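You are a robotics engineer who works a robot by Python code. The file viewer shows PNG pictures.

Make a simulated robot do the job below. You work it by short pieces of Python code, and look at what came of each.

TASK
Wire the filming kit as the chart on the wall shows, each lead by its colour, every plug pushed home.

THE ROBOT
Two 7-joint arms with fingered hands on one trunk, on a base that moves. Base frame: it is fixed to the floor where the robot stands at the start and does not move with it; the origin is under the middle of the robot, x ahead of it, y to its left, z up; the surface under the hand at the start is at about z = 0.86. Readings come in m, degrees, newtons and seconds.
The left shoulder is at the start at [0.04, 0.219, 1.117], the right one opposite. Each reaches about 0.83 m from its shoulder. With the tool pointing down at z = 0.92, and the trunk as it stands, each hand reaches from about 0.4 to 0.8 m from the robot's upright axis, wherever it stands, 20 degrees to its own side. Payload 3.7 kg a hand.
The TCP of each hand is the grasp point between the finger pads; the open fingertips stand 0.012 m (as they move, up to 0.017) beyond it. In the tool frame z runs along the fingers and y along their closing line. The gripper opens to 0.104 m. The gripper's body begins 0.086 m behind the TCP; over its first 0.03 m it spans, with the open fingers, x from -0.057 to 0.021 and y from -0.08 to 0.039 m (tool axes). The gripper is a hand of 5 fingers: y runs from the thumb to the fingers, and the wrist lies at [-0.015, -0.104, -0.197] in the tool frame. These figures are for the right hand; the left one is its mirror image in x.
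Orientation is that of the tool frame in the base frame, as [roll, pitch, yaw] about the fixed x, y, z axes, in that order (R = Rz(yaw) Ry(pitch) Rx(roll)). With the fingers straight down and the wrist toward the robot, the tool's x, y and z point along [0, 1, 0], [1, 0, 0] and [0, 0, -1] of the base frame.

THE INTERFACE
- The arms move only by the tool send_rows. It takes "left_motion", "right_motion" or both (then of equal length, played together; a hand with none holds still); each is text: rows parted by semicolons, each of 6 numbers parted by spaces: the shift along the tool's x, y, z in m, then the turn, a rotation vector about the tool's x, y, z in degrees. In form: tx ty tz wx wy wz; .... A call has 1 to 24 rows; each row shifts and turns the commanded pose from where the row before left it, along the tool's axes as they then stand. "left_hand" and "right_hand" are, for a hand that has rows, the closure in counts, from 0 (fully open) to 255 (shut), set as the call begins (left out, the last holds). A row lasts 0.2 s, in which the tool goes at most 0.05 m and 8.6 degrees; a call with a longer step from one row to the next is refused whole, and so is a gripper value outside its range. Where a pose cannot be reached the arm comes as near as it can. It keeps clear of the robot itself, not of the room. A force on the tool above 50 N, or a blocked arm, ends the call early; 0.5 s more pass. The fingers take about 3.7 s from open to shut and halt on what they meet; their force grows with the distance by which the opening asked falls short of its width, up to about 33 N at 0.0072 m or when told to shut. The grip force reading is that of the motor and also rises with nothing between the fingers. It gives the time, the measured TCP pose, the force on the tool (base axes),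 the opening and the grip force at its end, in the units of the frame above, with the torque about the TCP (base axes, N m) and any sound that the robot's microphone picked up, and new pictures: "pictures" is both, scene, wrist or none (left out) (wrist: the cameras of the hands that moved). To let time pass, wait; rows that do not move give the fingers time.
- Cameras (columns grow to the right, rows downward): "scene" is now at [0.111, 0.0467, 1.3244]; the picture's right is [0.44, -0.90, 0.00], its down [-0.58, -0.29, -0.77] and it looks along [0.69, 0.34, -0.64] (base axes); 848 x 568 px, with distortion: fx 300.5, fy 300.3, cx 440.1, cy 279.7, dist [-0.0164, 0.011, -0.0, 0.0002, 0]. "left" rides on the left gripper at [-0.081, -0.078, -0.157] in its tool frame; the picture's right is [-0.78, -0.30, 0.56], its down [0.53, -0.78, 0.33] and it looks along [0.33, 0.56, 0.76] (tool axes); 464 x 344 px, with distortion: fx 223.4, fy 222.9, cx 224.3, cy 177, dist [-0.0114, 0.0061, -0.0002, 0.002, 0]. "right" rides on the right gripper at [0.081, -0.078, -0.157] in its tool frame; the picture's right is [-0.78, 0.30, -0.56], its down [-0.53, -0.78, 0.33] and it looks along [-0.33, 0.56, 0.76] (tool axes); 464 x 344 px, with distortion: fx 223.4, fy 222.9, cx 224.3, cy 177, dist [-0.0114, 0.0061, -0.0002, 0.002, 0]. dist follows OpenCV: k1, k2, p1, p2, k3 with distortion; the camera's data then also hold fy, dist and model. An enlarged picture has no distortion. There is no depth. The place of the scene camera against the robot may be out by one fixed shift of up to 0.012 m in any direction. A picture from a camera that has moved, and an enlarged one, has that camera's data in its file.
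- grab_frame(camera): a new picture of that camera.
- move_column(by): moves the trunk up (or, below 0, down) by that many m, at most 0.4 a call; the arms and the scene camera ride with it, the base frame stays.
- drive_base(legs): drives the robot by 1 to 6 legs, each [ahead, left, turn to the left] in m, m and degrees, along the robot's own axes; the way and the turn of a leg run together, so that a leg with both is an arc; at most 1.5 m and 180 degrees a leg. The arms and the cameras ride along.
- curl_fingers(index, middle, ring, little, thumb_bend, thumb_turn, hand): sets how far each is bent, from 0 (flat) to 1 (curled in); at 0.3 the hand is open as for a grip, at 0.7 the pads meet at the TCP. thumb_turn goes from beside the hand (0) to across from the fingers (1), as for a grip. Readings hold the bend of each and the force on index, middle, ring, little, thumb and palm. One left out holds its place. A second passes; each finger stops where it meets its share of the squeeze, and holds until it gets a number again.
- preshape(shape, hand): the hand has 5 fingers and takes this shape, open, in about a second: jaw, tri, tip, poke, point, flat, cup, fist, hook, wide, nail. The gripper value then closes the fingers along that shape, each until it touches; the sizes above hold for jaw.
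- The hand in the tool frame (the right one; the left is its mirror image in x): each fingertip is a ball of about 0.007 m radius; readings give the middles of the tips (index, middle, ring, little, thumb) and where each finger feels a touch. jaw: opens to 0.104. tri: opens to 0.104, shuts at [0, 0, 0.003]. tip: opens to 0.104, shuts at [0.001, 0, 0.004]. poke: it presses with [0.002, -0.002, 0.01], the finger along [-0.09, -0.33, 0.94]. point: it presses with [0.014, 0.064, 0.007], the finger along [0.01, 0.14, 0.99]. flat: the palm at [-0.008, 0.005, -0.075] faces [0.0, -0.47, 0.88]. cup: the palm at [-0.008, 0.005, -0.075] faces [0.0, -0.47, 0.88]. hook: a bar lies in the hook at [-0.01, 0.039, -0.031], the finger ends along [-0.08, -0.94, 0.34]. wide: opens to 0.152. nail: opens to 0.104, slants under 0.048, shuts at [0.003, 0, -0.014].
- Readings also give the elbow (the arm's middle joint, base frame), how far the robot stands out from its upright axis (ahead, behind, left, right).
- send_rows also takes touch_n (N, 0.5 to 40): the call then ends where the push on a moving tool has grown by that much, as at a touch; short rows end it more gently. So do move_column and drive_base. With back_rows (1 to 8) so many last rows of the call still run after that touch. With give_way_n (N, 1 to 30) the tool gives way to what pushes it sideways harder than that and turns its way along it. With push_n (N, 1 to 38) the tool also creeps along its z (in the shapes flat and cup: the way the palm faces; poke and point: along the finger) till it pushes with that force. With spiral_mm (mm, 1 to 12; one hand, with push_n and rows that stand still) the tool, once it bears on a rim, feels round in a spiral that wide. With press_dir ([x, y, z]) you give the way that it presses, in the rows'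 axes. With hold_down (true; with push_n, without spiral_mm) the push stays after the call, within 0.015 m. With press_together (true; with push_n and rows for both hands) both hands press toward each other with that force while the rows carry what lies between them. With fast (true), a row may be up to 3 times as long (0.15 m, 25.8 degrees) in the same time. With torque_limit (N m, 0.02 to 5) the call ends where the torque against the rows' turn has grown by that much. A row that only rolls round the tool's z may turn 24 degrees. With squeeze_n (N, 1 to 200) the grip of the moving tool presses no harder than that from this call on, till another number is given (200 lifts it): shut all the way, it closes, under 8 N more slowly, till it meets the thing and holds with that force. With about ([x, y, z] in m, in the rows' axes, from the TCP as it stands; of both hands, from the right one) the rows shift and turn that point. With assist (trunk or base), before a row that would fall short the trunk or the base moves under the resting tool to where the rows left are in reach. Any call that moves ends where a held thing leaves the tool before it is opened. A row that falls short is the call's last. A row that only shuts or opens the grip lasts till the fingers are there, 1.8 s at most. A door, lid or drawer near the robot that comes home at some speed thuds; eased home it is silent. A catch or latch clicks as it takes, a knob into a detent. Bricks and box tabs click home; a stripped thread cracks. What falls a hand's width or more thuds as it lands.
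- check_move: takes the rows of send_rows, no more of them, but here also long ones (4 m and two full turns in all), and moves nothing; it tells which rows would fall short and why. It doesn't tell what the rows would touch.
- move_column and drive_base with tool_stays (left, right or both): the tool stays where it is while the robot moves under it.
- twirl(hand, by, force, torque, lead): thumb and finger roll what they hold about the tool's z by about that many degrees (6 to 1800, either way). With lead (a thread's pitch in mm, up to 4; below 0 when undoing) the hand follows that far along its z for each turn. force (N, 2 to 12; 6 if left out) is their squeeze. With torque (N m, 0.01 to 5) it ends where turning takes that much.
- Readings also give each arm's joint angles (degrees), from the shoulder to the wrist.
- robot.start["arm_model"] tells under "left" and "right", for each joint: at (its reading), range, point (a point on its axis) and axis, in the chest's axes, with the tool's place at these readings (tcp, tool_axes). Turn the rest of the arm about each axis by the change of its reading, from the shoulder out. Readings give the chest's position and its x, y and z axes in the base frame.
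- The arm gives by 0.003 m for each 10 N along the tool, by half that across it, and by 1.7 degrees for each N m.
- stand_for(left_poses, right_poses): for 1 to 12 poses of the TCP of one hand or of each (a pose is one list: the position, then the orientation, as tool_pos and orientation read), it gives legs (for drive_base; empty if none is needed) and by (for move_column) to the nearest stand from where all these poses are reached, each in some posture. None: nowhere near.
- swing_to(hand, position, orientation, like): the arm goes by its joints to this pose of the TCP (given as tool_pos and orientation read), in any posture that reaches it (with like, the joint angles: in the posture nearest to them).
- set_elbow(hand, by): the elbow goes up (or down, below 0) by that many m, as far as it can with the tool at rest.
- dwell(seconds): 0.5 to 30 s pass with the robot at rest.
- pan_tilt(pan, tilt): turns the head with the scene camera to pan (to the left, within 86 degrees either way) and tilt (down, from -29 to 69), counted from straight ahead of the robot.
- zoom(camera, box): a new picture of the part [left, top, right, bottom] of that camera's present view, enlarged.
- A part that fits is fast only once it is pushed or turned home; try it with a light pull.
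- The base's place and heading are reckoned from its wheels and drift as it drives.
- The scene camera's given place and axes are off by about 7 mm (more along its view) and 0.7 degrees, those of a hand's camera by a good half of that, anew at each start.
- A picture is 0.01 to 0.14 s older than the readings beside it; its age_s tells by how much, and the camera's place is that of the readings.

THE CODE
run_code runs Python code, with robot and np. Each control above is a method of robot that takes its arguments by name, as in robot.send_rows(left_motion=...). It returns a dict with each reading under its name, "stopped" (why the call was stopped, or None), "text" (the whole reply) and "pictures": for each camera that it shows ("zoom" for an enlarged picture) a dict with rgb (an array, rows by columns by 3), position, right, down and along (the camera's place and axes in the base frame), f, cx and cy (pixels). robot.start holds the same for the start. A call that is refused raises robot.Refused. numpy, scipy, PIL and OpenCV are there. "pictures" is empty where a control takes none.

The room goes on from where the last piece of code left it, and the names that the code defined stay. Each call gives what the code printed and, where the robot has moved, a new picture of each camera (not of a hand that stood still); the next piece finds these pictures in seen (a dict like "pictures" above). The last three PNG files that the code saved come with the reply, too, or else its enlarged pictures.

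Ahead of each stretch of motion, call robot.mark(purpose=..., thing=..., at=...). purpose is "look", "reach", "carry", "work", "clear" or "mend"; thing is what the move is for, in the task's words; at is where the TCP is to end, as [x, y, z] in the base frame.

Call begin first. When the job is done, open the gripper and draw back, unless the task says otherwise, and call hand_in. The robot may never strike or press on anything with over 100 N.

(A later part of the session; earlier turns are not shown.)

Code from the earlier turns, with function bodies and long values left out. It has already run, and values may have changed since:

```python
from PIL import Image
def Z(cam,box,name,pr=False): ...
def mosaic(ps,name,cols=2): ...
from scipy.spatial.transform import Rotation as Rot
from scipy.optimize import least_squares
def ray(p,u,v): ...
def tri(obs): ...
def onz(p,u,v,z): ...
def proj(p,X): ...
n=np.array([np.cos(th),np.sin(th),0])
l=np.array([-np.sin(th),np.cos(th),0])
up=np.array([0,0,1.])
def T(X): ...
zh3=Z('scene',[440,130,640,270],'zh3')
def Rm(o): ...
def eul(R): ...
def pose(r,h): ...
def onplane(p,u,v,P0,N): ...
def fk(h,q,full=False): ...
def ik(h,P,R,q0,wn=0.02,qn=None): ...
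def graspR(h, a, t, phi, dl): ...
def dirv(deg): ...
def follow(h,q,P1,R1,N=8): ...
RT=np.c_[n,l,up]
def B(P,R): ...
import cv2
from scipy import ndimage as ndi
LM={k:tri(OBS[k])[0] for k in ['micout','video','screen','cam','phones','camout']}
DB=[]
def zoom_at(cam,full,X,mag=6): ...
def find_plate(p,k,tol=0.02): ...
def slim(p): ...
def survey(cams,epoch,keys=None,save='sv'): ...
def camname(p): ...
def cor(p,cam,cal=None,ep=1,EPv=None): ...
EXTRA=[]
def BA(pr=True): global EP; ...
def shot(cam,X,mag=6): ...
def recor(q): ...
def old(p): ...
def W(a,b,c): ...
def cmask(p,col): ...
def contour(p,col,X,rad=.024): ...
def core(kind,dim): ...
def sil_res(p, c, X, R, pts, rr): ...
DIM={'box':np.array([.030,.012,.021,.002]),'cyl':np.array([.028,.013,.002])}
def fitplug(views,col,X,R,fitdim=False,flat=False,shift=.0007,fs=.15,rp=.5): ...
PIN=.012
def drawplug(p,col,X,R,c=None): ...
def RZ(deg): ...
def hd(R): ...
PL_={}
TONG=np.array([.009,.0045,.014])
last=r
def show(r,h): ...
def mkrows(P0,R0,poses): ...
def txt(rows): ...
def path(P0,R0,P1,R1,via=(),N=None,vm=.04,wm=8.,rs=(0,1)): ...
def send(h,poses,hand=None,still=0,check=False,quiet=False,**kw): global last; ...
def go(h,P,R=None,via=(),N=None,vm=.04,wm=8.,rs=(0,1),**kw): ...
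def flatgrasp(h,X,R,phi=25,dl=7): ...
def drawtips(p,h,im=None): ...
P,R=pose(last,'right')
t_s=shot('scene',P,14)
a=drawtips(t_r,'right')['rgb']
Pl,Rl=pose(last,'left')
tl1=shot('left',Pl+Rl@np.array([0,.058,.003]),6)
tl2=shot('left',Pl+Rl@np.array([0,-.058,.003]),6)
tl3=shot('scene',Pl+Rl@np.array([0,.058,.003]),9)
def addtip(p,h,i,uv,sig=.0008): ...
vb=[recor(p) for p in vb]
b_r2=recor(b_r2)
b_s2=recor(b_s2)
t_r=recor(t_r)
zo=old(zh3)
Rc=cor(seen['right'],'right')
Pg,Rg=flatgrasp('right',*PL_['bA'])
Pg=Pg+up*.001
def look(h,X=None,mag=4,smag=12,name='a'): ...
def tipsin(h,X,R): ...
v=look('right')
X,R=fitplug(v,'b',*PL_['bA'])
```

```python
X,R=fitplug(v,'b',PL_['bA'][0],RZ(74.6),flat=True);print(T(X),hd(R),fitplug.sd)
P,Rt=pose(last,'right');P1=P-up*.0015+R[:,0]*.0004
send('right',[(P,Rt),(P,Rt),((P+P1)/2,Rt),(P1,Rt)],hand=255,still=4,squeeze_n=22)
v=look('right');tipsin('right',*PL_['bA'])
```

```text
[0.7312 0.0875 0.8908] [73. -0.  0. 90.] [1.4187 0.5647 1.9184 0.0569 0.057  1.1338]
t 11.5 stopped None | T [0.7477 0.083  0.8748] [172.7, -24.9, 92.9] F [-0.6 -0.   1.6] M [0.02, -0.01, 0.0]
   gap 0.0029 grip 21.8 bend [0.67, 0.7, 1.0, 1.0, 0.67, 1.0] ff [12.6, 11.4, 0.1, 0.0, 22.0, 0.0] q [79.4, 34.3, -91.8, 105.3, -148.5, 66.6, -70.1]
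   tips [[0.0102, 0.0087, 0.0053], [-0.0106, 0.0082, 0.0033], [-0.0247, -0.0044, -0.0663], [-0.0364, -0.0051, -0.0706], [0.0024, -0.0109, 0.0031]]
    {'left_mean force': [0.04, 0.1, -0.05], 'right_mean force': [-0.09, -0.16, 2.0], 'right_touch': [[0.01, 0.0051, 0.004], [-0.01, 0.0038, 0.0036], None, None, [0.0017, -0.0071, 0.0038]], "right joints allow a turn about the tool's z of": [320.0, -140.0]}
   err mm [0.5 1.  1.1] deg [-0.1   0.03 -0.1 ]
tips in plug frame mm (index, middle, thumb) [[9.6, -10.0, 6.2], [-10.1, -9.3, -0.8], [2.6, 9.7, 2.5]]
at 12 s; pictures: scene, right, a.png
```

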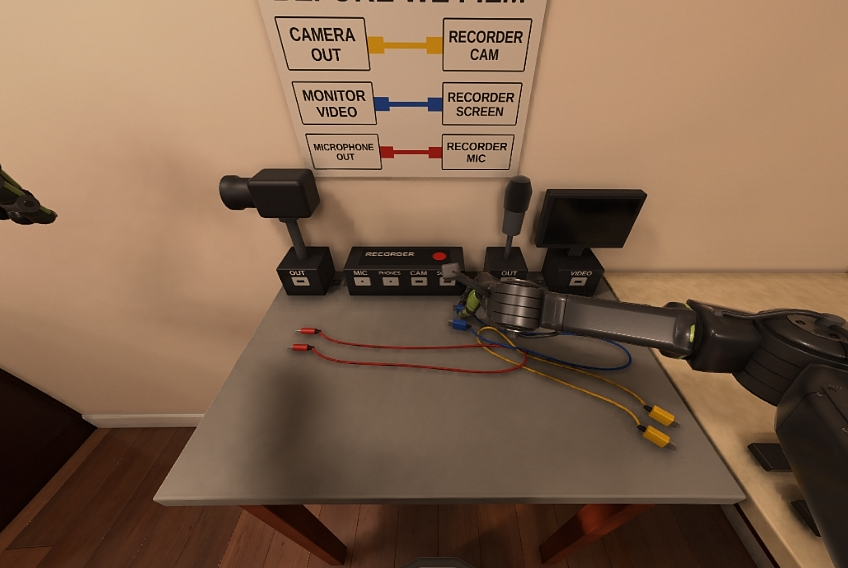

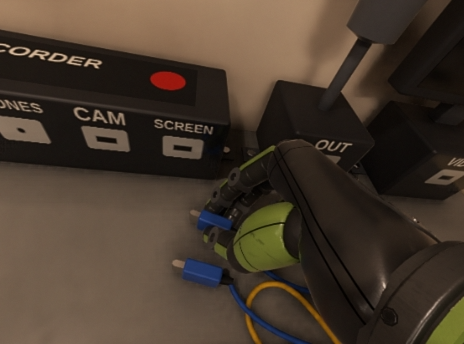

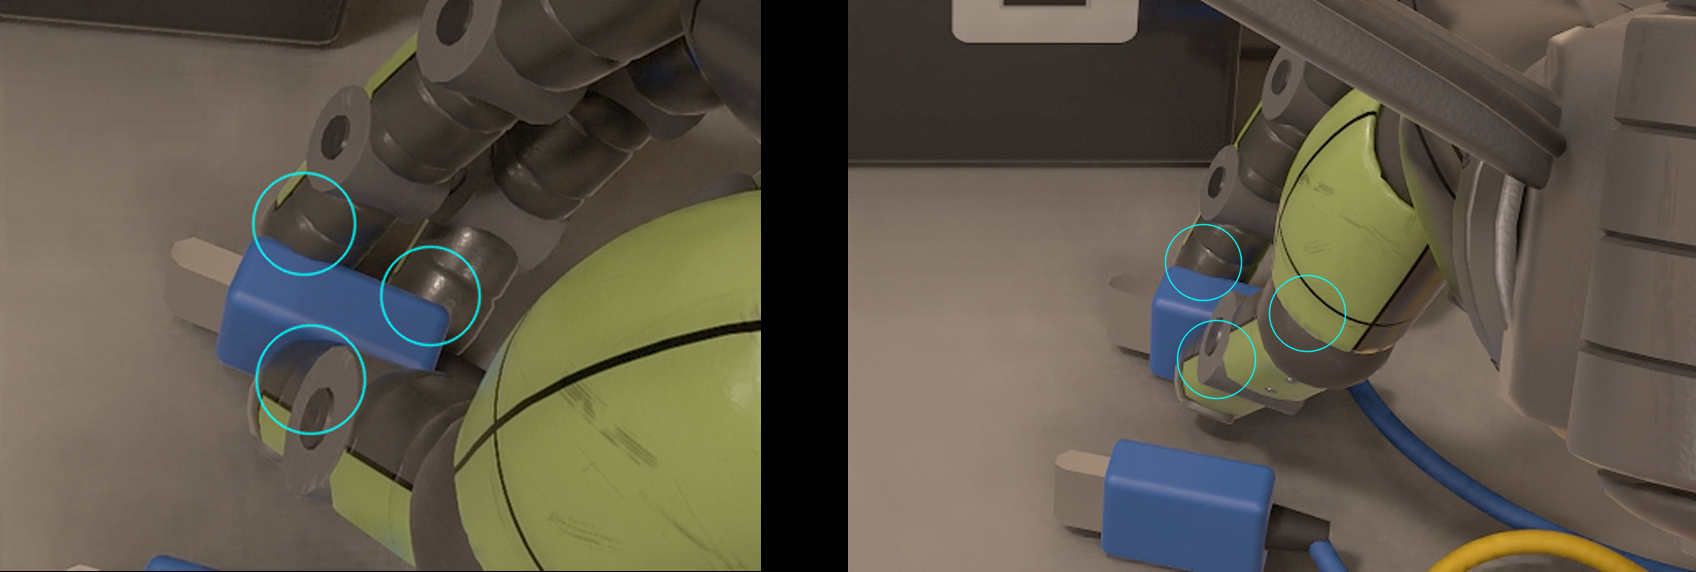

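```python
def fitplug(views,col,X,R,fitdim=False,flat=False,shift=.0007,fs=.15,rp=.3,pp=.005,gate=.004,tipobs=()):
    kind='cyl' if col=='r' else 'box';cs=[contour(p,col,X) for p in views];nd=len(DIM[kind]);nv=len(views)
    pts,rr=core(kind,DIM[kind])
    cs=[c[sil_res(p,c,X,R,pts,rr)<gate] if len(c) else c for p,c in zip(views,cs)]
    def f(x,soft):
        Xn=X+x[:3];Rn=Rot.from_rotvec(x[3:6]).as_matrix()@R;dim=DIM[kind]+x[6:6+nd];pts,rr=core(kind,dim);sh=x[6+nd:].reshape(nv,3)
        r_=np.concatenate([sil_res(p,c,Xn+s_,Rn,pts,rr) for p,c,s_ in zip(views,cs,sh) if len(c)])*1000/soft
        r_=np.where(r_>0,np.sqrt(2*np.log1p(r_**2/2)),r_/np.sqrt(1+r_**2))*.3
        to=[(proj(views[i],Xn+sh[i]+Rn@np.array(q))-uv)/2. for i,q,uv in tipobs]
        return np.r_[r_,x[6:6+nd]/(.01 if fitdim else 1e-5),sh.ravel()/shift,x[3:6]/([1e-3,1e-3,1] if flat else rp),x[:3]/pp,np.ravel(to)]
    x=np.zeros(6+nd+3*nv)
    for soft in(1,.4,fs): s=least_squares(f,x,args=(soft,),x_scale=np.r_[[.001]*3,[.05]*3,[.001]*(nd+3*nv)],max_nfev=40);x=s.x
    if fitdim: print('dim',DIM[kind]+x[6:6+nd])
    fitplug.sh=x[6+nd:].reshape(nv,3);fitplug.cs=cs;fitplug.sd=(np.sqrt(np.diag(np.linalg.pinv(s.jac.T@s.jac)))[:6]*[1e3,1e3,1e3,57,57,57]).round(1);fitplug.cost=s.cost
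    return X+x[:3],Rot.from_rotvec(x[3:6]).as_matrix()@R
def showfit(views,col,X,R,name='b'):
    ims=[drawplug(p,col,X+s,R,c) for p,c,s in zip(views,fitplug.cs,fitplug.sh)]
    mosaic([{'rgb':cv2.resize(i['rgb'],None,fx=572/i['rgb'].shape[0],fy=572/i['rgb'].shape[0],interpolation=cv2.INTER_CUBIC)} for i in ims],name)
X,R=fitplug(v,'b',*PL_['bA'],pp=.001,rp=.05);print(T(X),hd(R),fitplug.sd);showfit(v,'b',X,R)
P,Rt=pose(last,'right');INH=(Rt.T@(X-P),Rt.T@R)
ZT=.859
def handspheres(h):
    s=1 if h=='right' else -1;tips=np.array(last[h+'_fingertips']);S=[]
    def seg(a,b,r_,nm,k=5):
        for t in np.linspace(0,1,k): S.append((np.array(a)*(1-t)+np.array(b)*t,r_,nm))
    m=np.array([s,1,1])
    seg(tips[0]*.75+m*[.01,.028,-.079]*.25,m*[.01,.028,-.079],.01,'index');seg(tips[1]*.75+m*[-.009,.03,-.075]*.25,m*[-.009,.03,-.075],.011,'middle')
    seg(m*[-.028,.03,-.075],m*[-.047,.025,-.085],.012,'knuckles');seg(m*[-.027,.015,-.03],m*[-.043,.012,-.04],.011,'ring',2)
    seg(tips[4]*.7+m*[0,-.03,-.09]*.3,m*[0,-.03,-.09],.016,'thumb')
    seg(m*[-.015,-.03,-.135],m*[-.015,-.104,-.197],.042,'wrist');seg(m*[-.015,-.104,-.197],m*[-.015,-.12,-.22],.048,'wrist',2)
    seg(m*[.085,-.085,-.166],m*[.085,-.085,-.166],.022,'cam',1);seg(m*[.085,-.085,-.166],m*[0,-.07,-.16],.012,'bracket')
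    return S
BOX={'table':([.41,-.9,0],[.9,.51,ZT]),'wall':([.9,-2,0],[1,2,3]),'rec':([.8,.085,0],[.9,.34,.938]),'micb':([.802,-.05,0],[.9,.025,.938]),'mic':([.826,-.038,1.0],[.875,.01,1.12]),'micp':([.843,-.021,0],[.857,-.007,1.0]),
'monb':([.802,-.22,0],[.9,-.118,.938]),'mon':([.845,-.265,.95],[.88,-.07,1.085]),'camb':([.799,.395,0],[.9,.487,.938]),'camera':([.81,.38,1.04],[.89,.57,1.125]),'camp':([.835,.43,0],[.86,.455,1.05])}
def clear(h,poses,k=4):
    S=handspheres(h);best={}
    for i,(P,R) in enumerate(poses):
        for c,r_,nm in S:
            x=T(P+R@c)
            for b,(lo,hi) in BOX.items():
                d=np.linalg.norm(np.maximum(0,np.maximum(np.array(lo)-x,x-hi)))-r_
                if d<best.get((nm,b),(9,))[0]: best[(nm,b)]=(round(float(d),4),i)
    print('clearance',sorted(best.items(),key=lambda a:a[1])[:k])
def sockR(R):
    a=RZ(.25)[:,0];return a
def target(h,key,gap,inh=None,ydir=None):
    # tool pose that puts the plug's body front `gap` before the plate
    Xi,Ri=inh or INH;a=RZ(.25)[:,0];y=(up if Ri[1,1]<0 else -up) if ydir is None else ydir
    Rp=np.c_[a,y,np.cross(a,y)];Rt=Rp@Ri.T
    return LM[key]-a*(gap+HALF)-Rt@Xi,Rt
HALF=.014
P1,R1=target('right','video',.009+.015);P1=P1+up*.006
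ps=path(P,Rt,P1,R1,via=[P+up*.08,P1+up*.05-n*.04],rs=(.1,1),wm=8.3)
print(T(P1),RT.T@R1);clear('right',ps);clear('right',[target('right','video',0)]);clear('right',[target('right','screen',0)]);send('right',ps,check=True)
```

```text
[0.7471 0.0862 0.8693] [71.7 -0.4 -0.2 89.5] [0.6 0.5 0.7 0.8 1.1 1.3]
[ 0.7619 -0.1746  0.908 ] [[ 0.9045 -0.0014  0.4264]
 [-0.4239 -0.1119  0.8988]
 [ 0.0464 -0.9937 -0.1018]]
clearance [(('knuckles', 'table'), (0.0136, 14)), (('middle', 'table'), (0.0154, 14)), (('index', 'table'), (0.0197, 14)), (('ring', 'table'), (0.0249, 14))]
clearance [(('index', 'monb'), (0.0036, 0)), (('knuckles', 'table'), (0.0076, 0)), (('thumb', 'monb'), (0.0091, 0)), (('middle', 'table'), (0.0094, 0))]
clearance [(('index', 'rec'), (0.0032, 0)), (('knuckles', 'table'), (0.008, 0)), (('thumb', 'rec'), (0.0087, 0)), (('middle', 'table'), (0.0099, 0))]
15 every row is in reach
right fingertips at the last pose, as now bent (base frame): [[0.789, 0.073, 0.897], [0.769, 0.074, 0.897], [0.745, 0.009, 0.915], [0.732, 0.005, 0.916], [0.78, 0.074, 0.917]]
at 12 s; pictures: scene, b.png
```

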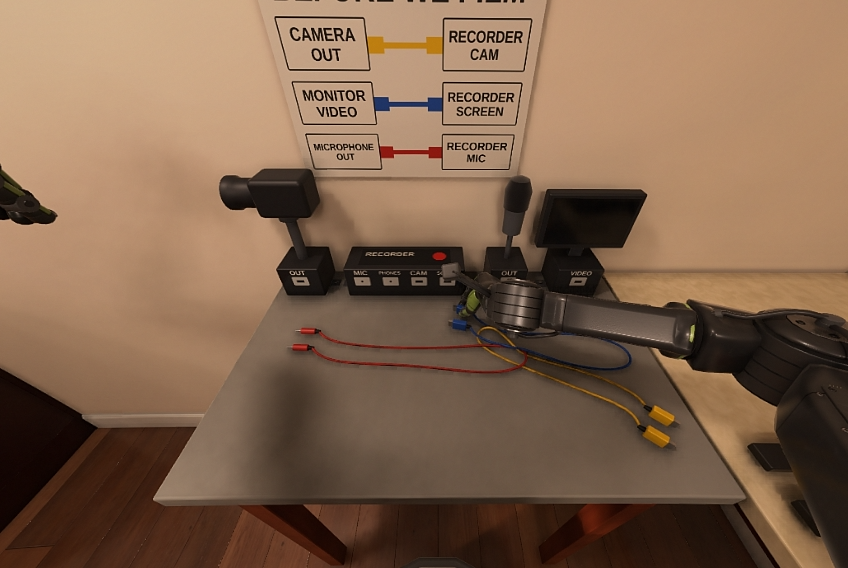

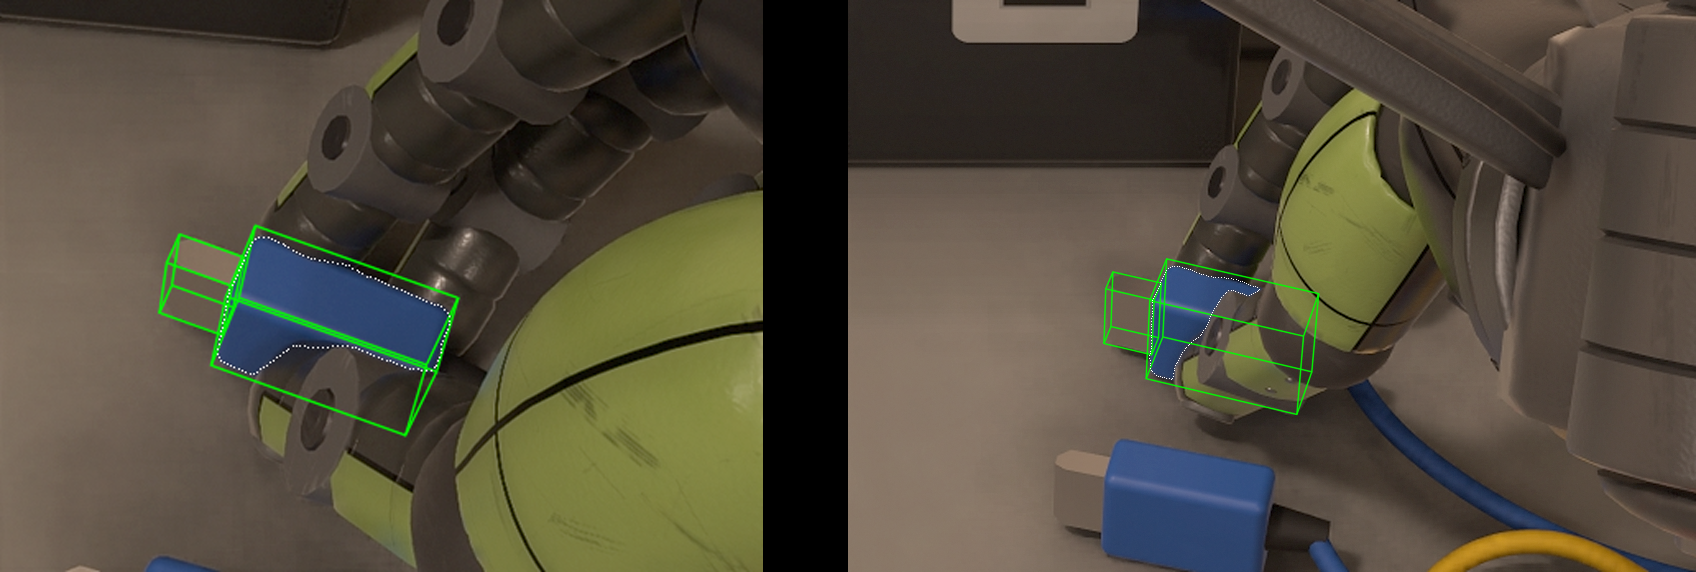

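```python
survey(['right'],1,save=None)
P1,R1=target('right','video',.009+.012);P1=P1+up*.003
ps=path(P,Rt,P1,R1,via=[P+up*.08,P1+up*.05-n*.04],rs=(.1,1),wm=8.)
robot.mark(purpose='carry',thing='blue plug to monitor VIDEO',at=list(P1))
send('right',ps)
def held(h): P,Rt=pose(last,h);return P+Rt@INH[0],Rt@INH[1]
v=look('right',held('right')[0]+n*.014,3.5,11)
```

```text
66 right screen [-18.   12.2] 0.82
67 right cam [-20.3  15.5] 0.82
68 right dot [-20.2  13.2] 1.14
t 16.0 stopped None | T [ 0.7652 -0.1757  0.9027] [-95.5, -2.8, -7.3] F [ 0.1  0.2 -1. ] M [-0.03, 0.02, 0.01]
   gap 0.0026 grip 22.6 bend [0.66, 0.69, 1.0, 1.0, 0.67, 1.0] ff [11.1, 10.1, 0.0, 0.0, 20.9, 0.0] q [64.4, 61.6, -67.4, 70.5, -57.7, 62.0, -72.0]
   tips [[0.0114, 0.0098, 0.0049], [-0.008, 0.0084, 0.0037], [-0.0247, -0.0044, -0.0663], [-0.0364, -0.0051, -0.0706], [0.0038, -0.0095, 0.0017]]
    {'right_touch': [[0.0107, 0.0049, 0.0034], [-0.0084, 0.0046, 0.0035], None, None, [0.0033, -0.0061, 0.0027]], "right joints allow a turn about the tool's z of": [50.0, -90.0]}
   err mm [ 0.3 -1.1 -2.3] deg [ 0.26 -0.28 -0.38]
at 16 s; pictures: scene, right, a.png
```

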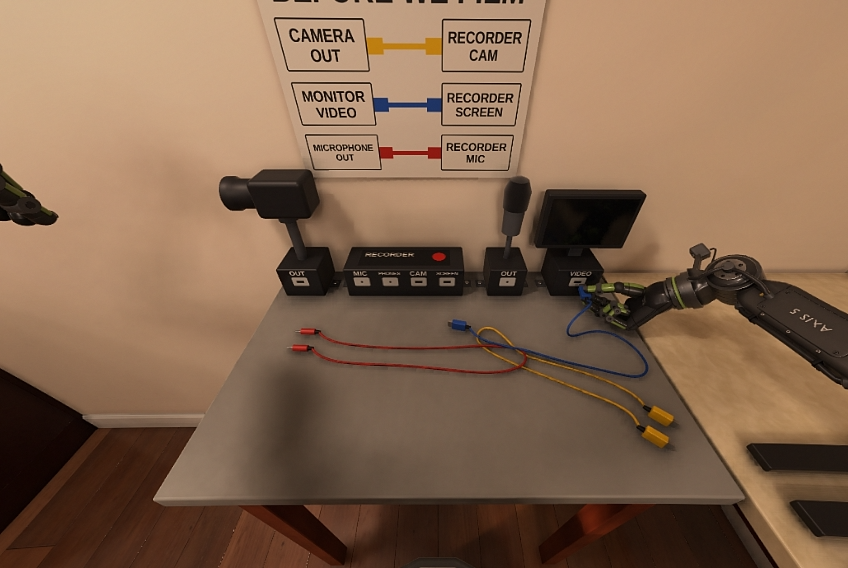

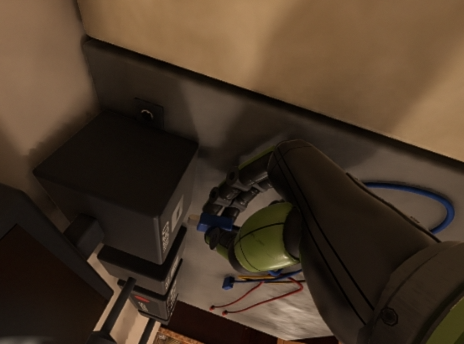

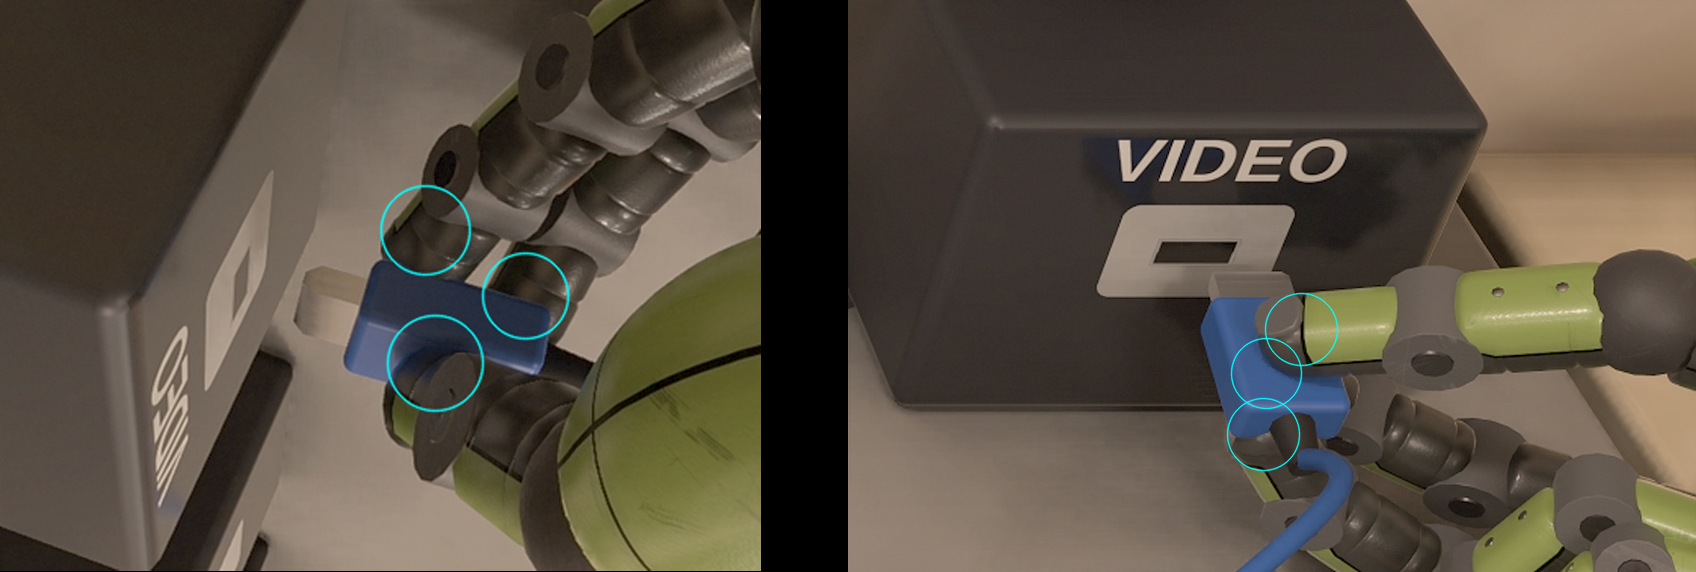

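```python
def find_plate(p,k,tol=0.012):
    # align the plate template with the picture by shifting it
    X=LM[k];g=cv2.GaussianBlur(p['rgb'].astype(np.float32),(0,0),.8);s=p['f']/((X-p['position'])@p['along'])
    ll=RZ(.25)[:,1]
    def poly(w,h,r_=0): return proj(p,np.array([X+ll*(sx*(w-r_)+r_*np.cos(a))+up*(sz*(h-r_)+r_*np.sin(a)) for q,(sx,sz) in enumerate(((1,1),(-1,1),(-1,-1),(1,-1))) for a in np.linspace(q*np.pi/2,(q+1)*np.pi/2,6)]))
    H,W_=g.shape[:2];tm=np.zeros((H*3,W_*3),np.uint8);mk=np.zeros((H,W_),np.uint8)
    F=lambda im,c,val,k_=3:cv2.fillPoly(im,[np.round(((c+.5)*k_-.5)*16).astype(np.int32)],val,cv2.LINE_8,4)
    if k=='dot':
        g=g[...,0]-1.5*g[...,1];ci=lambda r_:proj(p,np.array([X+r_*(np.cos(a)*n+np.sin(a)*l) for a in np.linspace(0,6.28,40)]))
        F(tm,ci(.015),255);F(mk,ci(.018),1,1)
    else:
        g=g.mean(2);F(tm,poly(.016,.0125,.003),255);F(mk,poly(.019,.015,.003),1,1)
        F(tm,poly(.002,.002,.002) if k in('mic','micout','phones') else poly(.0073,.0026),0)
    tm=cv2.GaussianBlur(cv2.resize(tm,(W_,H),interpolation=cv2.INTER_AREA).astype(np.float32),(0,0),1)
    ys,xs=np.nonzero(mk)
    if len(ys)<100 or ys.min()==0 or xs.min()==0 or ys.max()==H-1 or xs.max()==W_-1: return None
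    y0,y1,x0,x1=ys.min(),ys.max()+1,xs.min(),xs.max()+1;m=int(s*tol)
    gp=cv2.copyMakeBorder(g,m,m,m,m,cv2.BORDER_REPLICATE)[y0:y1+2*m,x0:x1+2*m]
    sc=np.nan_to_num(cv2.matchTemplate(np.ascontiguousarray(gp),tm[y0:y1,x0:x1].copy(),cv2.TM_CCOEFF_NORMED,mask=mk[y0:y1,x0:x1].astype(np.float32)),posinf=0)
    sc[sc>1.001]=0
    j,i=np.unravel_index(sc.argmax(),sc.shape)
    if sc[j,i]<find_plate.thr or not(0<i<2*m and 0<j<2*m): return None
    sub=lambda a,b,c:.5*(a-c)/(a-2*b+c)
    return proj(p,X)+[i-m+sub(*sc[j,i-1:i+2]),j-m+sub(*sc[j-1:j+2,i])],float(sc[j,i])
find_plate.thr=.88
survey(['right','scene'],1);V=BA()
v=[recor(p) for p in v]
def measure(h,col,key,v,rp=.15):
    global INH
    X,R=fitplug(v,col,*held(h),rp=rp);X,R=fitplug(v,col,X,R,rp=rp);showfit(v,col,X,R)
    print('plug',T(X),hd(R),'sd',fitplug.sd,'sh',(fitplug.sh*1000).round(1).tolist(),'cost',round(fitplug.cost,1))
    P,Rt=pose(last,h);INH=(Rt.T@(X-P),Rt.T@R);tipsin(h,X,R)
    find_plate.thr=.7;bs=[find_plate(p,key,.005) for p in v];find_plate.thr=.88
    print('plate',[None if b is None else ((b[0]-proj(p,LM[key])).round(1).tolist(),round(b[1],2)) for p,b in zip(v,bs)])
    A=np.eye(3)*.03;bb=A@LM[key]
    for p,b in zip(v,bs):
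        if b is not None: o,d=ray(p,*b[0]);M=np.eye(3)-np.outer(d,d);A=A+M;bb=bb+M@o
    S=np.linalg.solve(A,bb);tip=X+R[:,0]*(HALF+(PIN if col=='r' else TONG[0]))
    print('socket seen - map mm',(T(S-LM[key])*1000).round(1),' tip - socket mm',(T(tip-S)*1000).round(1))
    return S-LM[key]
dS=measure('right','b','video',v)
```

```text
69 right micout [-10.1  22.4] 0.9
70 right camout [1.  5.9] 0.9
71 right dot [-5.9 18.1] 0.96
72 scene micout [-13.6  14.2] 0.9
73 scene screen [-10.3  12.9] 0.9
74 scene cam [-9.6 11.9] 0.91
75 scene phones [-8.4 11.2] 0.91
76 scene camout [-4.3  9.1] 0.91
77 scene mic [-6.7 10.5] 0.91
78 scene dot [-9.5 11.2] 0.99
scene [ 1.  -4.  -5.6  1.8  3.6 -4.8] [1.3 1.4 0.9 2.3 2.1 1.4]
left [ 4.6  1.  -2.1 -0.2 -1.7  3.5] [0.7 0.8 1.1 2.2 1.7 1.4]
right [ 3.8 -3.9 -0.9 -2.9 -2.9  8.4] [0.5 0.5 0.8 1.5 1.4 1.5]
micout [ 0.8018 -0.0129  0.9056] [0.6 0.5 0.6]
video [ 0.8026 -0.1685  0.9055] [0.9 0.7 0.9]
screen [0.8015 0.1194 0.9054] [0.7 0.5 0.7]
cam [0.8012 0.1816 0.9055] [0.7 0.5 0.7]
phones [0.801  0.2436 0.9054] [0.7 0.5 0.7]
camout [0.8004 0.4411 0.905 ] [0.8 0.8 0.9]
mic [0.8007 0.3057 0.9054] [0.8 0.6 0.7]
dot [0.8492 0.1376 0.9386] [0.7 0.5 0.7]
EP [-0.0013  0.0008 -0.0008] cost 35.8185054443615 rms 0.6730071861856074 [(65, 'dot', np.float64(2.4)), (78, 'dot', np.float64(2.3)), (71, 'dot', np.float64(2.1)), (68, 'dot', np.float64(1.6))]
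plug [ 0.7686 -0.1716  0.905 ] [-3.3  9.7 80.   2.2] sd [0.6 0.6 0.6 1.1 1.1 0.7] sh [[0.3, 0.0, 0.1], [-0.3, -0.0, -0.1]] cost 10.5
tips in plug frame mm (index, middle, thumb) [[7.2, -13.5, 4.6], [-10.9, -9.6, -1.6], [2.1, 6.8, 3.4]]
plate [([-0.9, 6.3], 0.85), ([-5.2, 2.0], 0.8)]
socket seen - map mm [-0.5  1.5  0.6]  tip - socket mm [-10.8  -5.9   2.8]
at 17 s; pictures: sv.png, b.png
```

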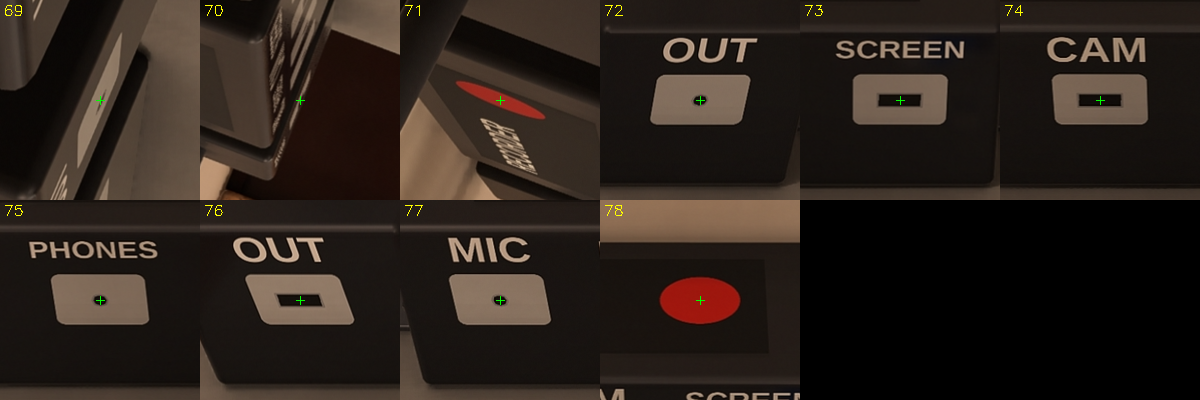

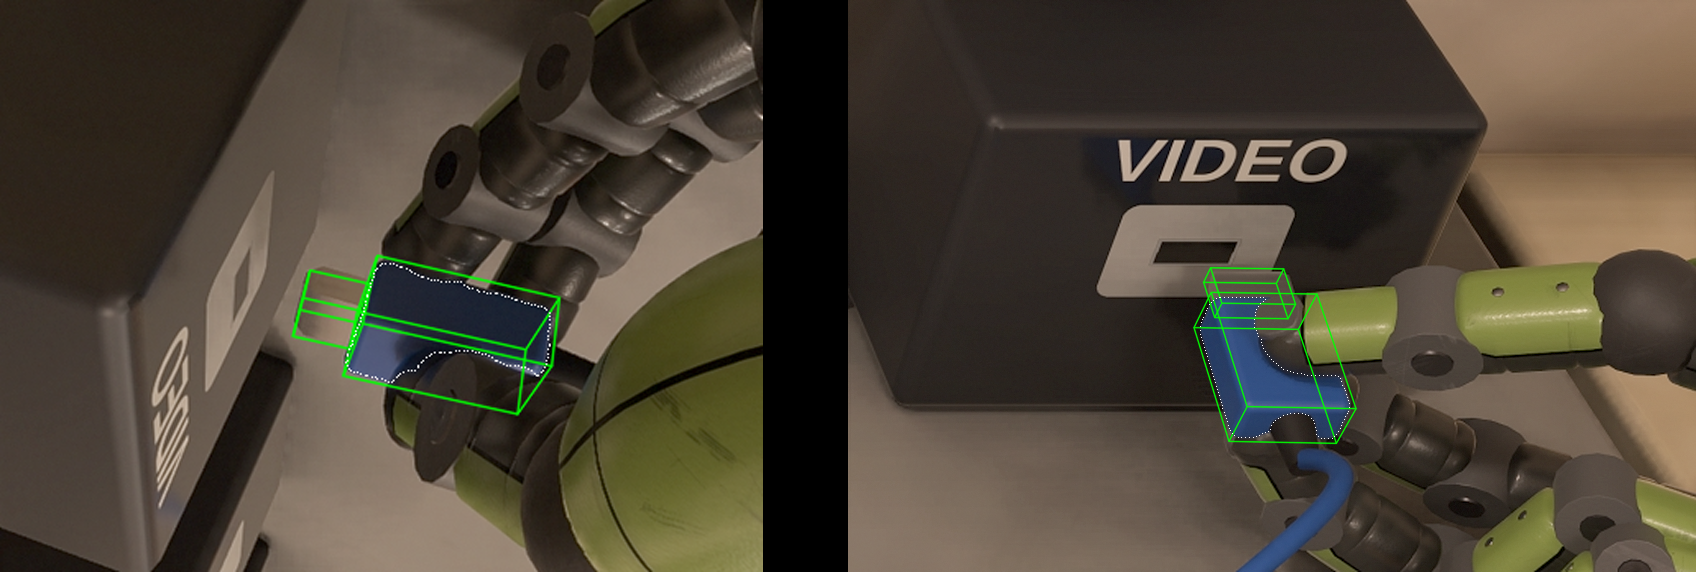

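```python
del DB[69:]
p=shot('scene',LM['cam'],20);Image.fromarray(p['rgb']).save('c.png')
g=p['rgb'].mean(2);lab,N=ndi.label(g>70);uv=proj(p,LM['cam']+l*.012).astype(int);m=lab==lab[uv[1],uv[0]];mf=ndi.binary_fill_holes(m)
for mm in(mf,mf&~m):
    ys,xs=np.nonzero(mm);Q=np.array([T(onplane(p,x,y,LM['cam'],n)-LM['cam']) for x,y in zip(xs[::7],ys[::7])]);print(Q.min(0),Q.max(0),Q.max(0)-Q.min(0))
def shotn(cam,X,mag,k=4):
    ps=[shot(cam,X,mag) for _ in range(k)];p=ps[0];p['rgb']=np.mean([q['rgb'] for q in ps],0).round().astype(np.uint8);p['raw']=dict(p['raw'],rgb=p['rgb']);return p
def big(im,k,gam=.55): return cv2.resize((255*np.clip(im/200.,0,1)**gam).astype(np.uint8),None,fx=k,fy=k,interpolation=cv2.INTER_CUBIC)
Xc=held('right')[0]+n*.014
v=[shotn('right',Xc,5),shotn('scene',Xc,20)]
Image.fromarray(big(v[0]['rgb'],3)).save('a.png');Image.fromarray(big(v[1]['rgb'],1.5)).save('b.png')
```

```text
[-0.     -0.017  -0.0129] [0.     0.0173 0.0112] [0.     0.0342 0.0241]
[-0.     -0.0075 -0.0042] [0.     0.0081 0.002 ] [0.     0.0157 0.0062]
at 17 s; pictures: c.png, a.png, b.png
```

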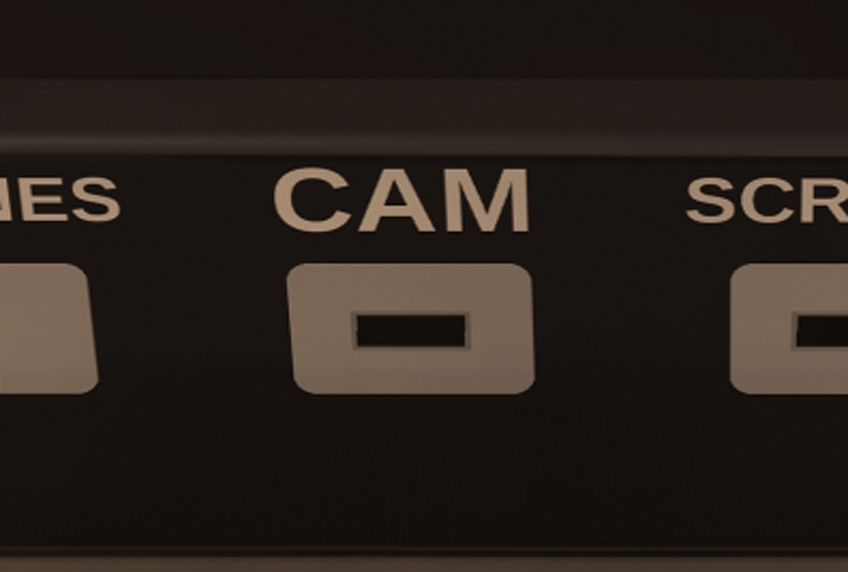

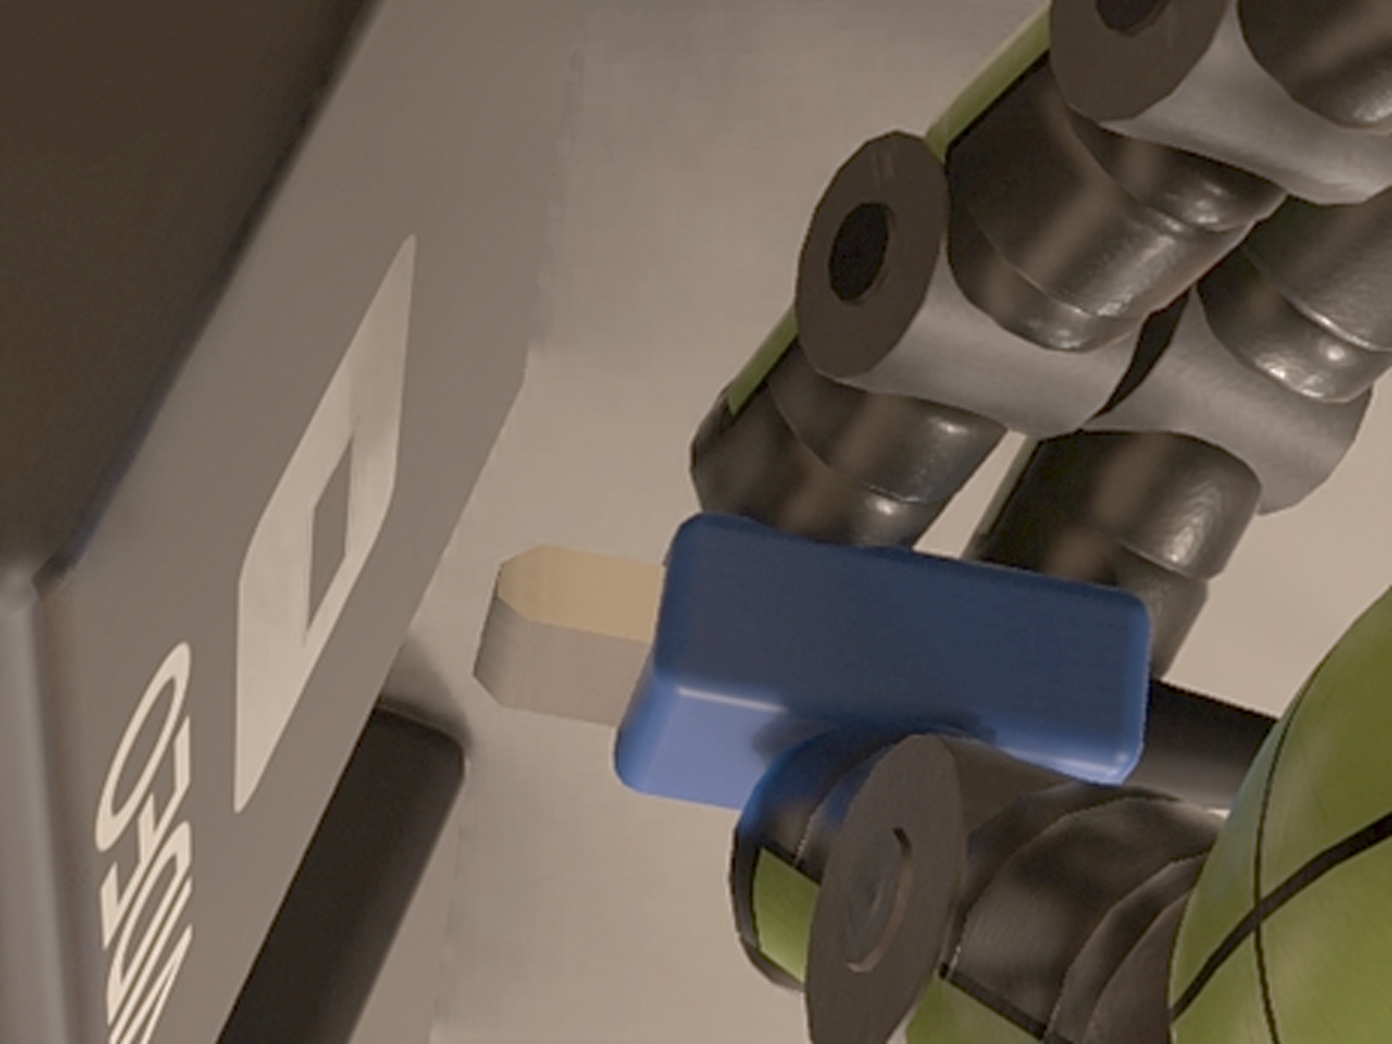

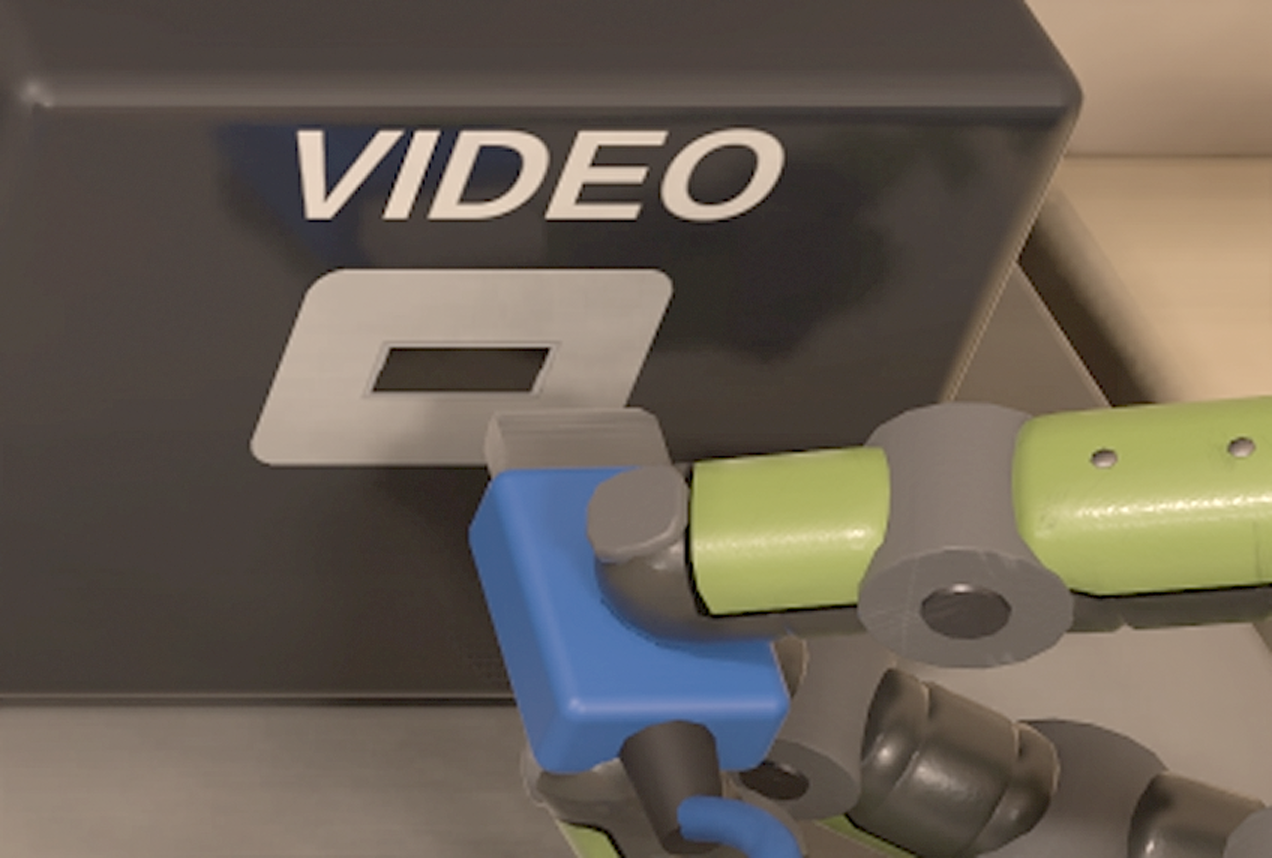

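```python
import inspect
def contour(p,col,X,rad=.024):
    m=cmask(p,col);uv=proj(p,X);s=p['f']/((X-p['position'])@p['along'])
    a=p['rgb'].astype(np.float32)
    sc={'b':a[...,2]-.62*a[...,0],'y':.62*a[...,0]-a[...,2],'r':.78*a[...,0]-a[...,1]}[col];sg=max(1,s*.00015);sc=cv2.GaussianBlur(sc,(0,0),sg)
    lab,N=ndi.label(ndi.binary_opening(m,iterations=2));out=[]
    for i in range(1,N+1):
        mm=lab==i
        if mm.sum()<(s*.002)**2: continue
        ys,xs=np.nonzero(mm)
        if np.hypot(xs-uv[0],ys-uv[1]).min()>s*.014: continue
        mm=ndi.binary_fill_holes(mm).astype(np.uint8)
        c=max(cv2.findContours(mm,cv2.RETR_EXTERNAL,cv2.CHAIN_APPROX_NONE)[0],key=len)[:,0,:]
        sm=cv2.GaussianBlur(mm.astype(np.float32),(0,0),3);gy,gx=np.gradient(sm);nr=-np.c_[gx[c[:,1],c[:,0]],gy[c[:,1],c[:,0]]];nr/=np.linalg.norm(nr,axis=1,keepdims=True)+1e-9
        ts=np.linspace(-1,1,25)*max(4,3*sg);Q=c[:,None,:]+ts[None,:,None]*nr[:,None,:]
        pr=ndi.map_coordinates(sc,[Q[...,1],Q[...,0]],order=1,mode='nearest');d=np.maximum(-np.diff(pr,axis=1),0)**2+1e-9
        out.append(c+nr*((d*(ts[1:]+ts[:-1])/2).sum(1)/d.sum(1))[:,None])
    if not out: return np.zeros((0,2))
    c=np.vstack(out);H,W_=m.shape;c=c[(c[:,0]>3)&(c[:,1]>3)&(c[:,0]<W_-4)&(c[:,1]<H-4)&(np.linalg.norm(c-uv,axis=1)<s*rad)]
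    return c[::max(1,len(c)//150)]
def find_plate(p,k,tol=0.012):
    X=LM[k];g=cv2.GaussianBlur(p['rgb'].astype(np.float32),(0,0),.8);s=p['f']/((X-p['position'])@p['along'])
    ll=RZ(.25)[:,1];vd=X-p['position'];vd/=np.linalg.norm(vd)
    if (abs(vd[2]) if k=='dot' else vd@n)<.1: return None
    def poly(w,h,r_=0): return proj(p,np.array([X+ll*(sx*(w-r_)+r_*np.cos(a))+up*(sz*(h-r_)+r_*np.sin(a)) for q,(sx,sz) in enumerate(((1,1),(-1,1),(-1,-1),(1,-1))) for a in np.linspace(q*np.pi/2,(q+1)*np.pi/2,6)]))
    H,W_=g.shape[:2];tm=np.zeros((H*3,W_*3),np.uint8);mk=np.zeros((H,W_),np.uint8)
    F=lambda im,c,val,k_=3:cv2.fillPoly(im,[np.round(((c+.5)*k_-.5)*16).astype(np.int32)],val,cv2.LINE_8,4)
    if k=='dot':
        g=g[...,0]-1.5*g[...,1];ci=lambda r_:proj(p,np.array([X+r_*(np.cos(a)*n+np.sin(a)*l) for a in np.linspace(0,6.28,40)]))
        F(tm,ci(.015),255);F(mk,ci(.018),1,1)
    else:
        g=g.mean(2);F(tm,poly(.017,.012,.003),255);F(mk,poly(.02,.015,.003),1,1)
        F(tm,poly(.0023,.0023,.0023) if k in('mic','micout','phones') else poly(.0076,.0029),0)
    tm=cv2.GaussianBlur(cv2.resize(tm,(W_,H),interpolation=cv2.INTER_AREA).astype(np.float32),(0,0),1)
    ys,xs=np.nonzero(mk)
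    if len(ys)<100 or ys.min()==0 or xs.min()==0 or ys.max()==H-1 or xs.max()==W_-1: return None
    y0,y1,x0,x1=ys.min(),ys.max()+1,xs.min(),xs.max()+1;m=int(s*tol)
    gp=cv2.copyMakeBorder(g,m,m,m,m,cv2.BORDER_REPLICATE)[y0:y1+2*m,x0:x1+2*m]
    sc=np.nan_to_num(cv2.matchTemplate(np.ascontiguousarray(gp),tm[y0:y1,x0:x1].copy(),cv2.TM_CCOEFF_NORMED,mask=mk[y0:y1,x0:x1].astype(np.float32)),posinf=0)
    sc[sc>1.001]=0
    j,i=np.unravel_index(sc.argmax(),sc.shape)
    if sc[j,i]<find_plate.thr or not(0<i<2*m and 0<j<2*m): return None
    sub=lambda a,b,c:.5*(a-c)/(a-2*b+c)
    return proj(p,X)+[i-m+sub(*sc[j,i-1:i+2]),j-m+sub(*sc[j-1:j+2,i])],float(sc[j,i])
find_plate.thr=.95
survey(['right','scene'],1,save=None)
def U(u,v_,k): return (np.array([u,v_])+.5)/k-.5
DB.append(dict(cam='right',p=slim(v[0]['raw']),uv=U(330,532,3),k='video',ep=1));DB.append(dict(cam='scene',p=slim(v[1]['raw']),uv=U(461,369.5,1.5),k='video',ep=1,sig=2))
V=BA();v=[recor(p) for p in v]
to=[(0,(.021,.00225,.007),U(527,623,3)),(0,(.021,-.00225,.007),U(545,545,3)),(0,(.021,.00225,-.007),U(503,706,3)),(1,(.021,.00225,.007),U(657,417,1.5)),(1,(.021,-.00225,-.007),U(485,447,1.5))]
for t_ in ((),to):
    X,R=fitplug(v,'b',*held('right'),tipobs=t_,fs=.1);print(T(X),hd(R),fitplug.sd,fitplug.sh*1000,fitplug.cost,T(X+R[:,0]*.023-LM['video'])*1000)
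showfit(v,'b',X,R);tipsin('right',X,R)
print([(proj(v[i],X+fitplug.sh[i]+R@np.array(q))-uv).round(1) for i,q,uv in to])
print(T(tri([(v[0],*U(330,532,3)),(v[1],*U(461,369.5,1.5))])[0]))
```

```text
69 right dot [-2.8 13. ] 0.97
70 scene micout [-13.7  17.2] 0.99
71 scene screen [-10.2  16. ] 0.99
72 scene cam [-8.9 15.1] 0.99
73 scene phones [-7.8 14.1] 0.99
74 scene camout [-4.2 11.6] 0.98
75 scene mic [-6.1 13.5] 0.99
76 scene dot [-9.3 14.7] 0.99
scene [ 1.3 -4.2 -5.8  1.5  2.9 -5.2] [1.3 1.4 0.8 2.3 2.1 1.4]
left [ 4.7  0.8 -2.2 -0.8 -1.6  3. ] [0.7 0.8 1.  2.3 1.7 1.4]
right [ 3.5 -3.8 -1.4 -2.3 -2.2  7.9] [0.5 0.6 0.7 1.7 1.3 1.4]
micout [ 0.8017 -0.0125  0.906 ] [0.8 0.5 0.8]
video [ 0.8019 -0.1678  0.9063] [0.5 0.7 0.5]
screen [0.8011 0.1196 0.9058] [0.6 0.5 0.7]
cam [0.8008 0.1818 0.9059] [0.6 0.5 0.7]
phones [0.8006 0.2438 0.9058] [0.7 0.5 0.7]
camout [0.7994 0.4409 0.9058] [0.9 0.8 0.9]
mic [0.8002 0.3059 0.9058] [0.7 0.6 0.7]
dot [0.849  0.1378 0.9387] [0.7 0.5 0.7]
EP [-0.0011  0.0012 -0.001 ] cost 32.95705628037224 rms 0.605458297978289 [(76, 'dot', np.float64(2.6)), (65, 'dot', np.float64(2.1)), (7, 'dot', np.float64(1.3)), (27, 'bluebackA', np.float64(1.2))]
[ 0.7676 -0.1706  0.9057] [-2.5 12.  77.1  4.6] [0.6 0.6 0.6 0.6 0.5 0.3] [[ 0.3125  0.1689  0.2004]
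 [-0.3362 -0.1574 -0.185 ]] 9.86531123626802 [-11.7737  -3.8767   4.228 ]
[ 0.7677 -0.1709  0.9059] [-2.7 12.2 76.8  5. ] [0.6 0.6 0.6 0.5 0.4 0.3] [[ 0.4336 -0.0713  0.3505]
 [-0.4549  0.0781 -0.3322]] 11.155990286166356 [-11.7396  -4.2149   4.4499]
tips in plug frame mm (index, middle, thumb) [[7.3, -15.2, 4.5], [-10.5, -10.2, -1.6], [3.1, 5.4, 4.3]]
[array([ 1.4, -0.7]), array([0.2, 0.3]), array([0.8, 0.6]), array([-1. , -0.3]), array([-0.6,  1.1])]
[ 0.8017 -0.1675  0.9064]
at 17 s; pictures: b.png
```

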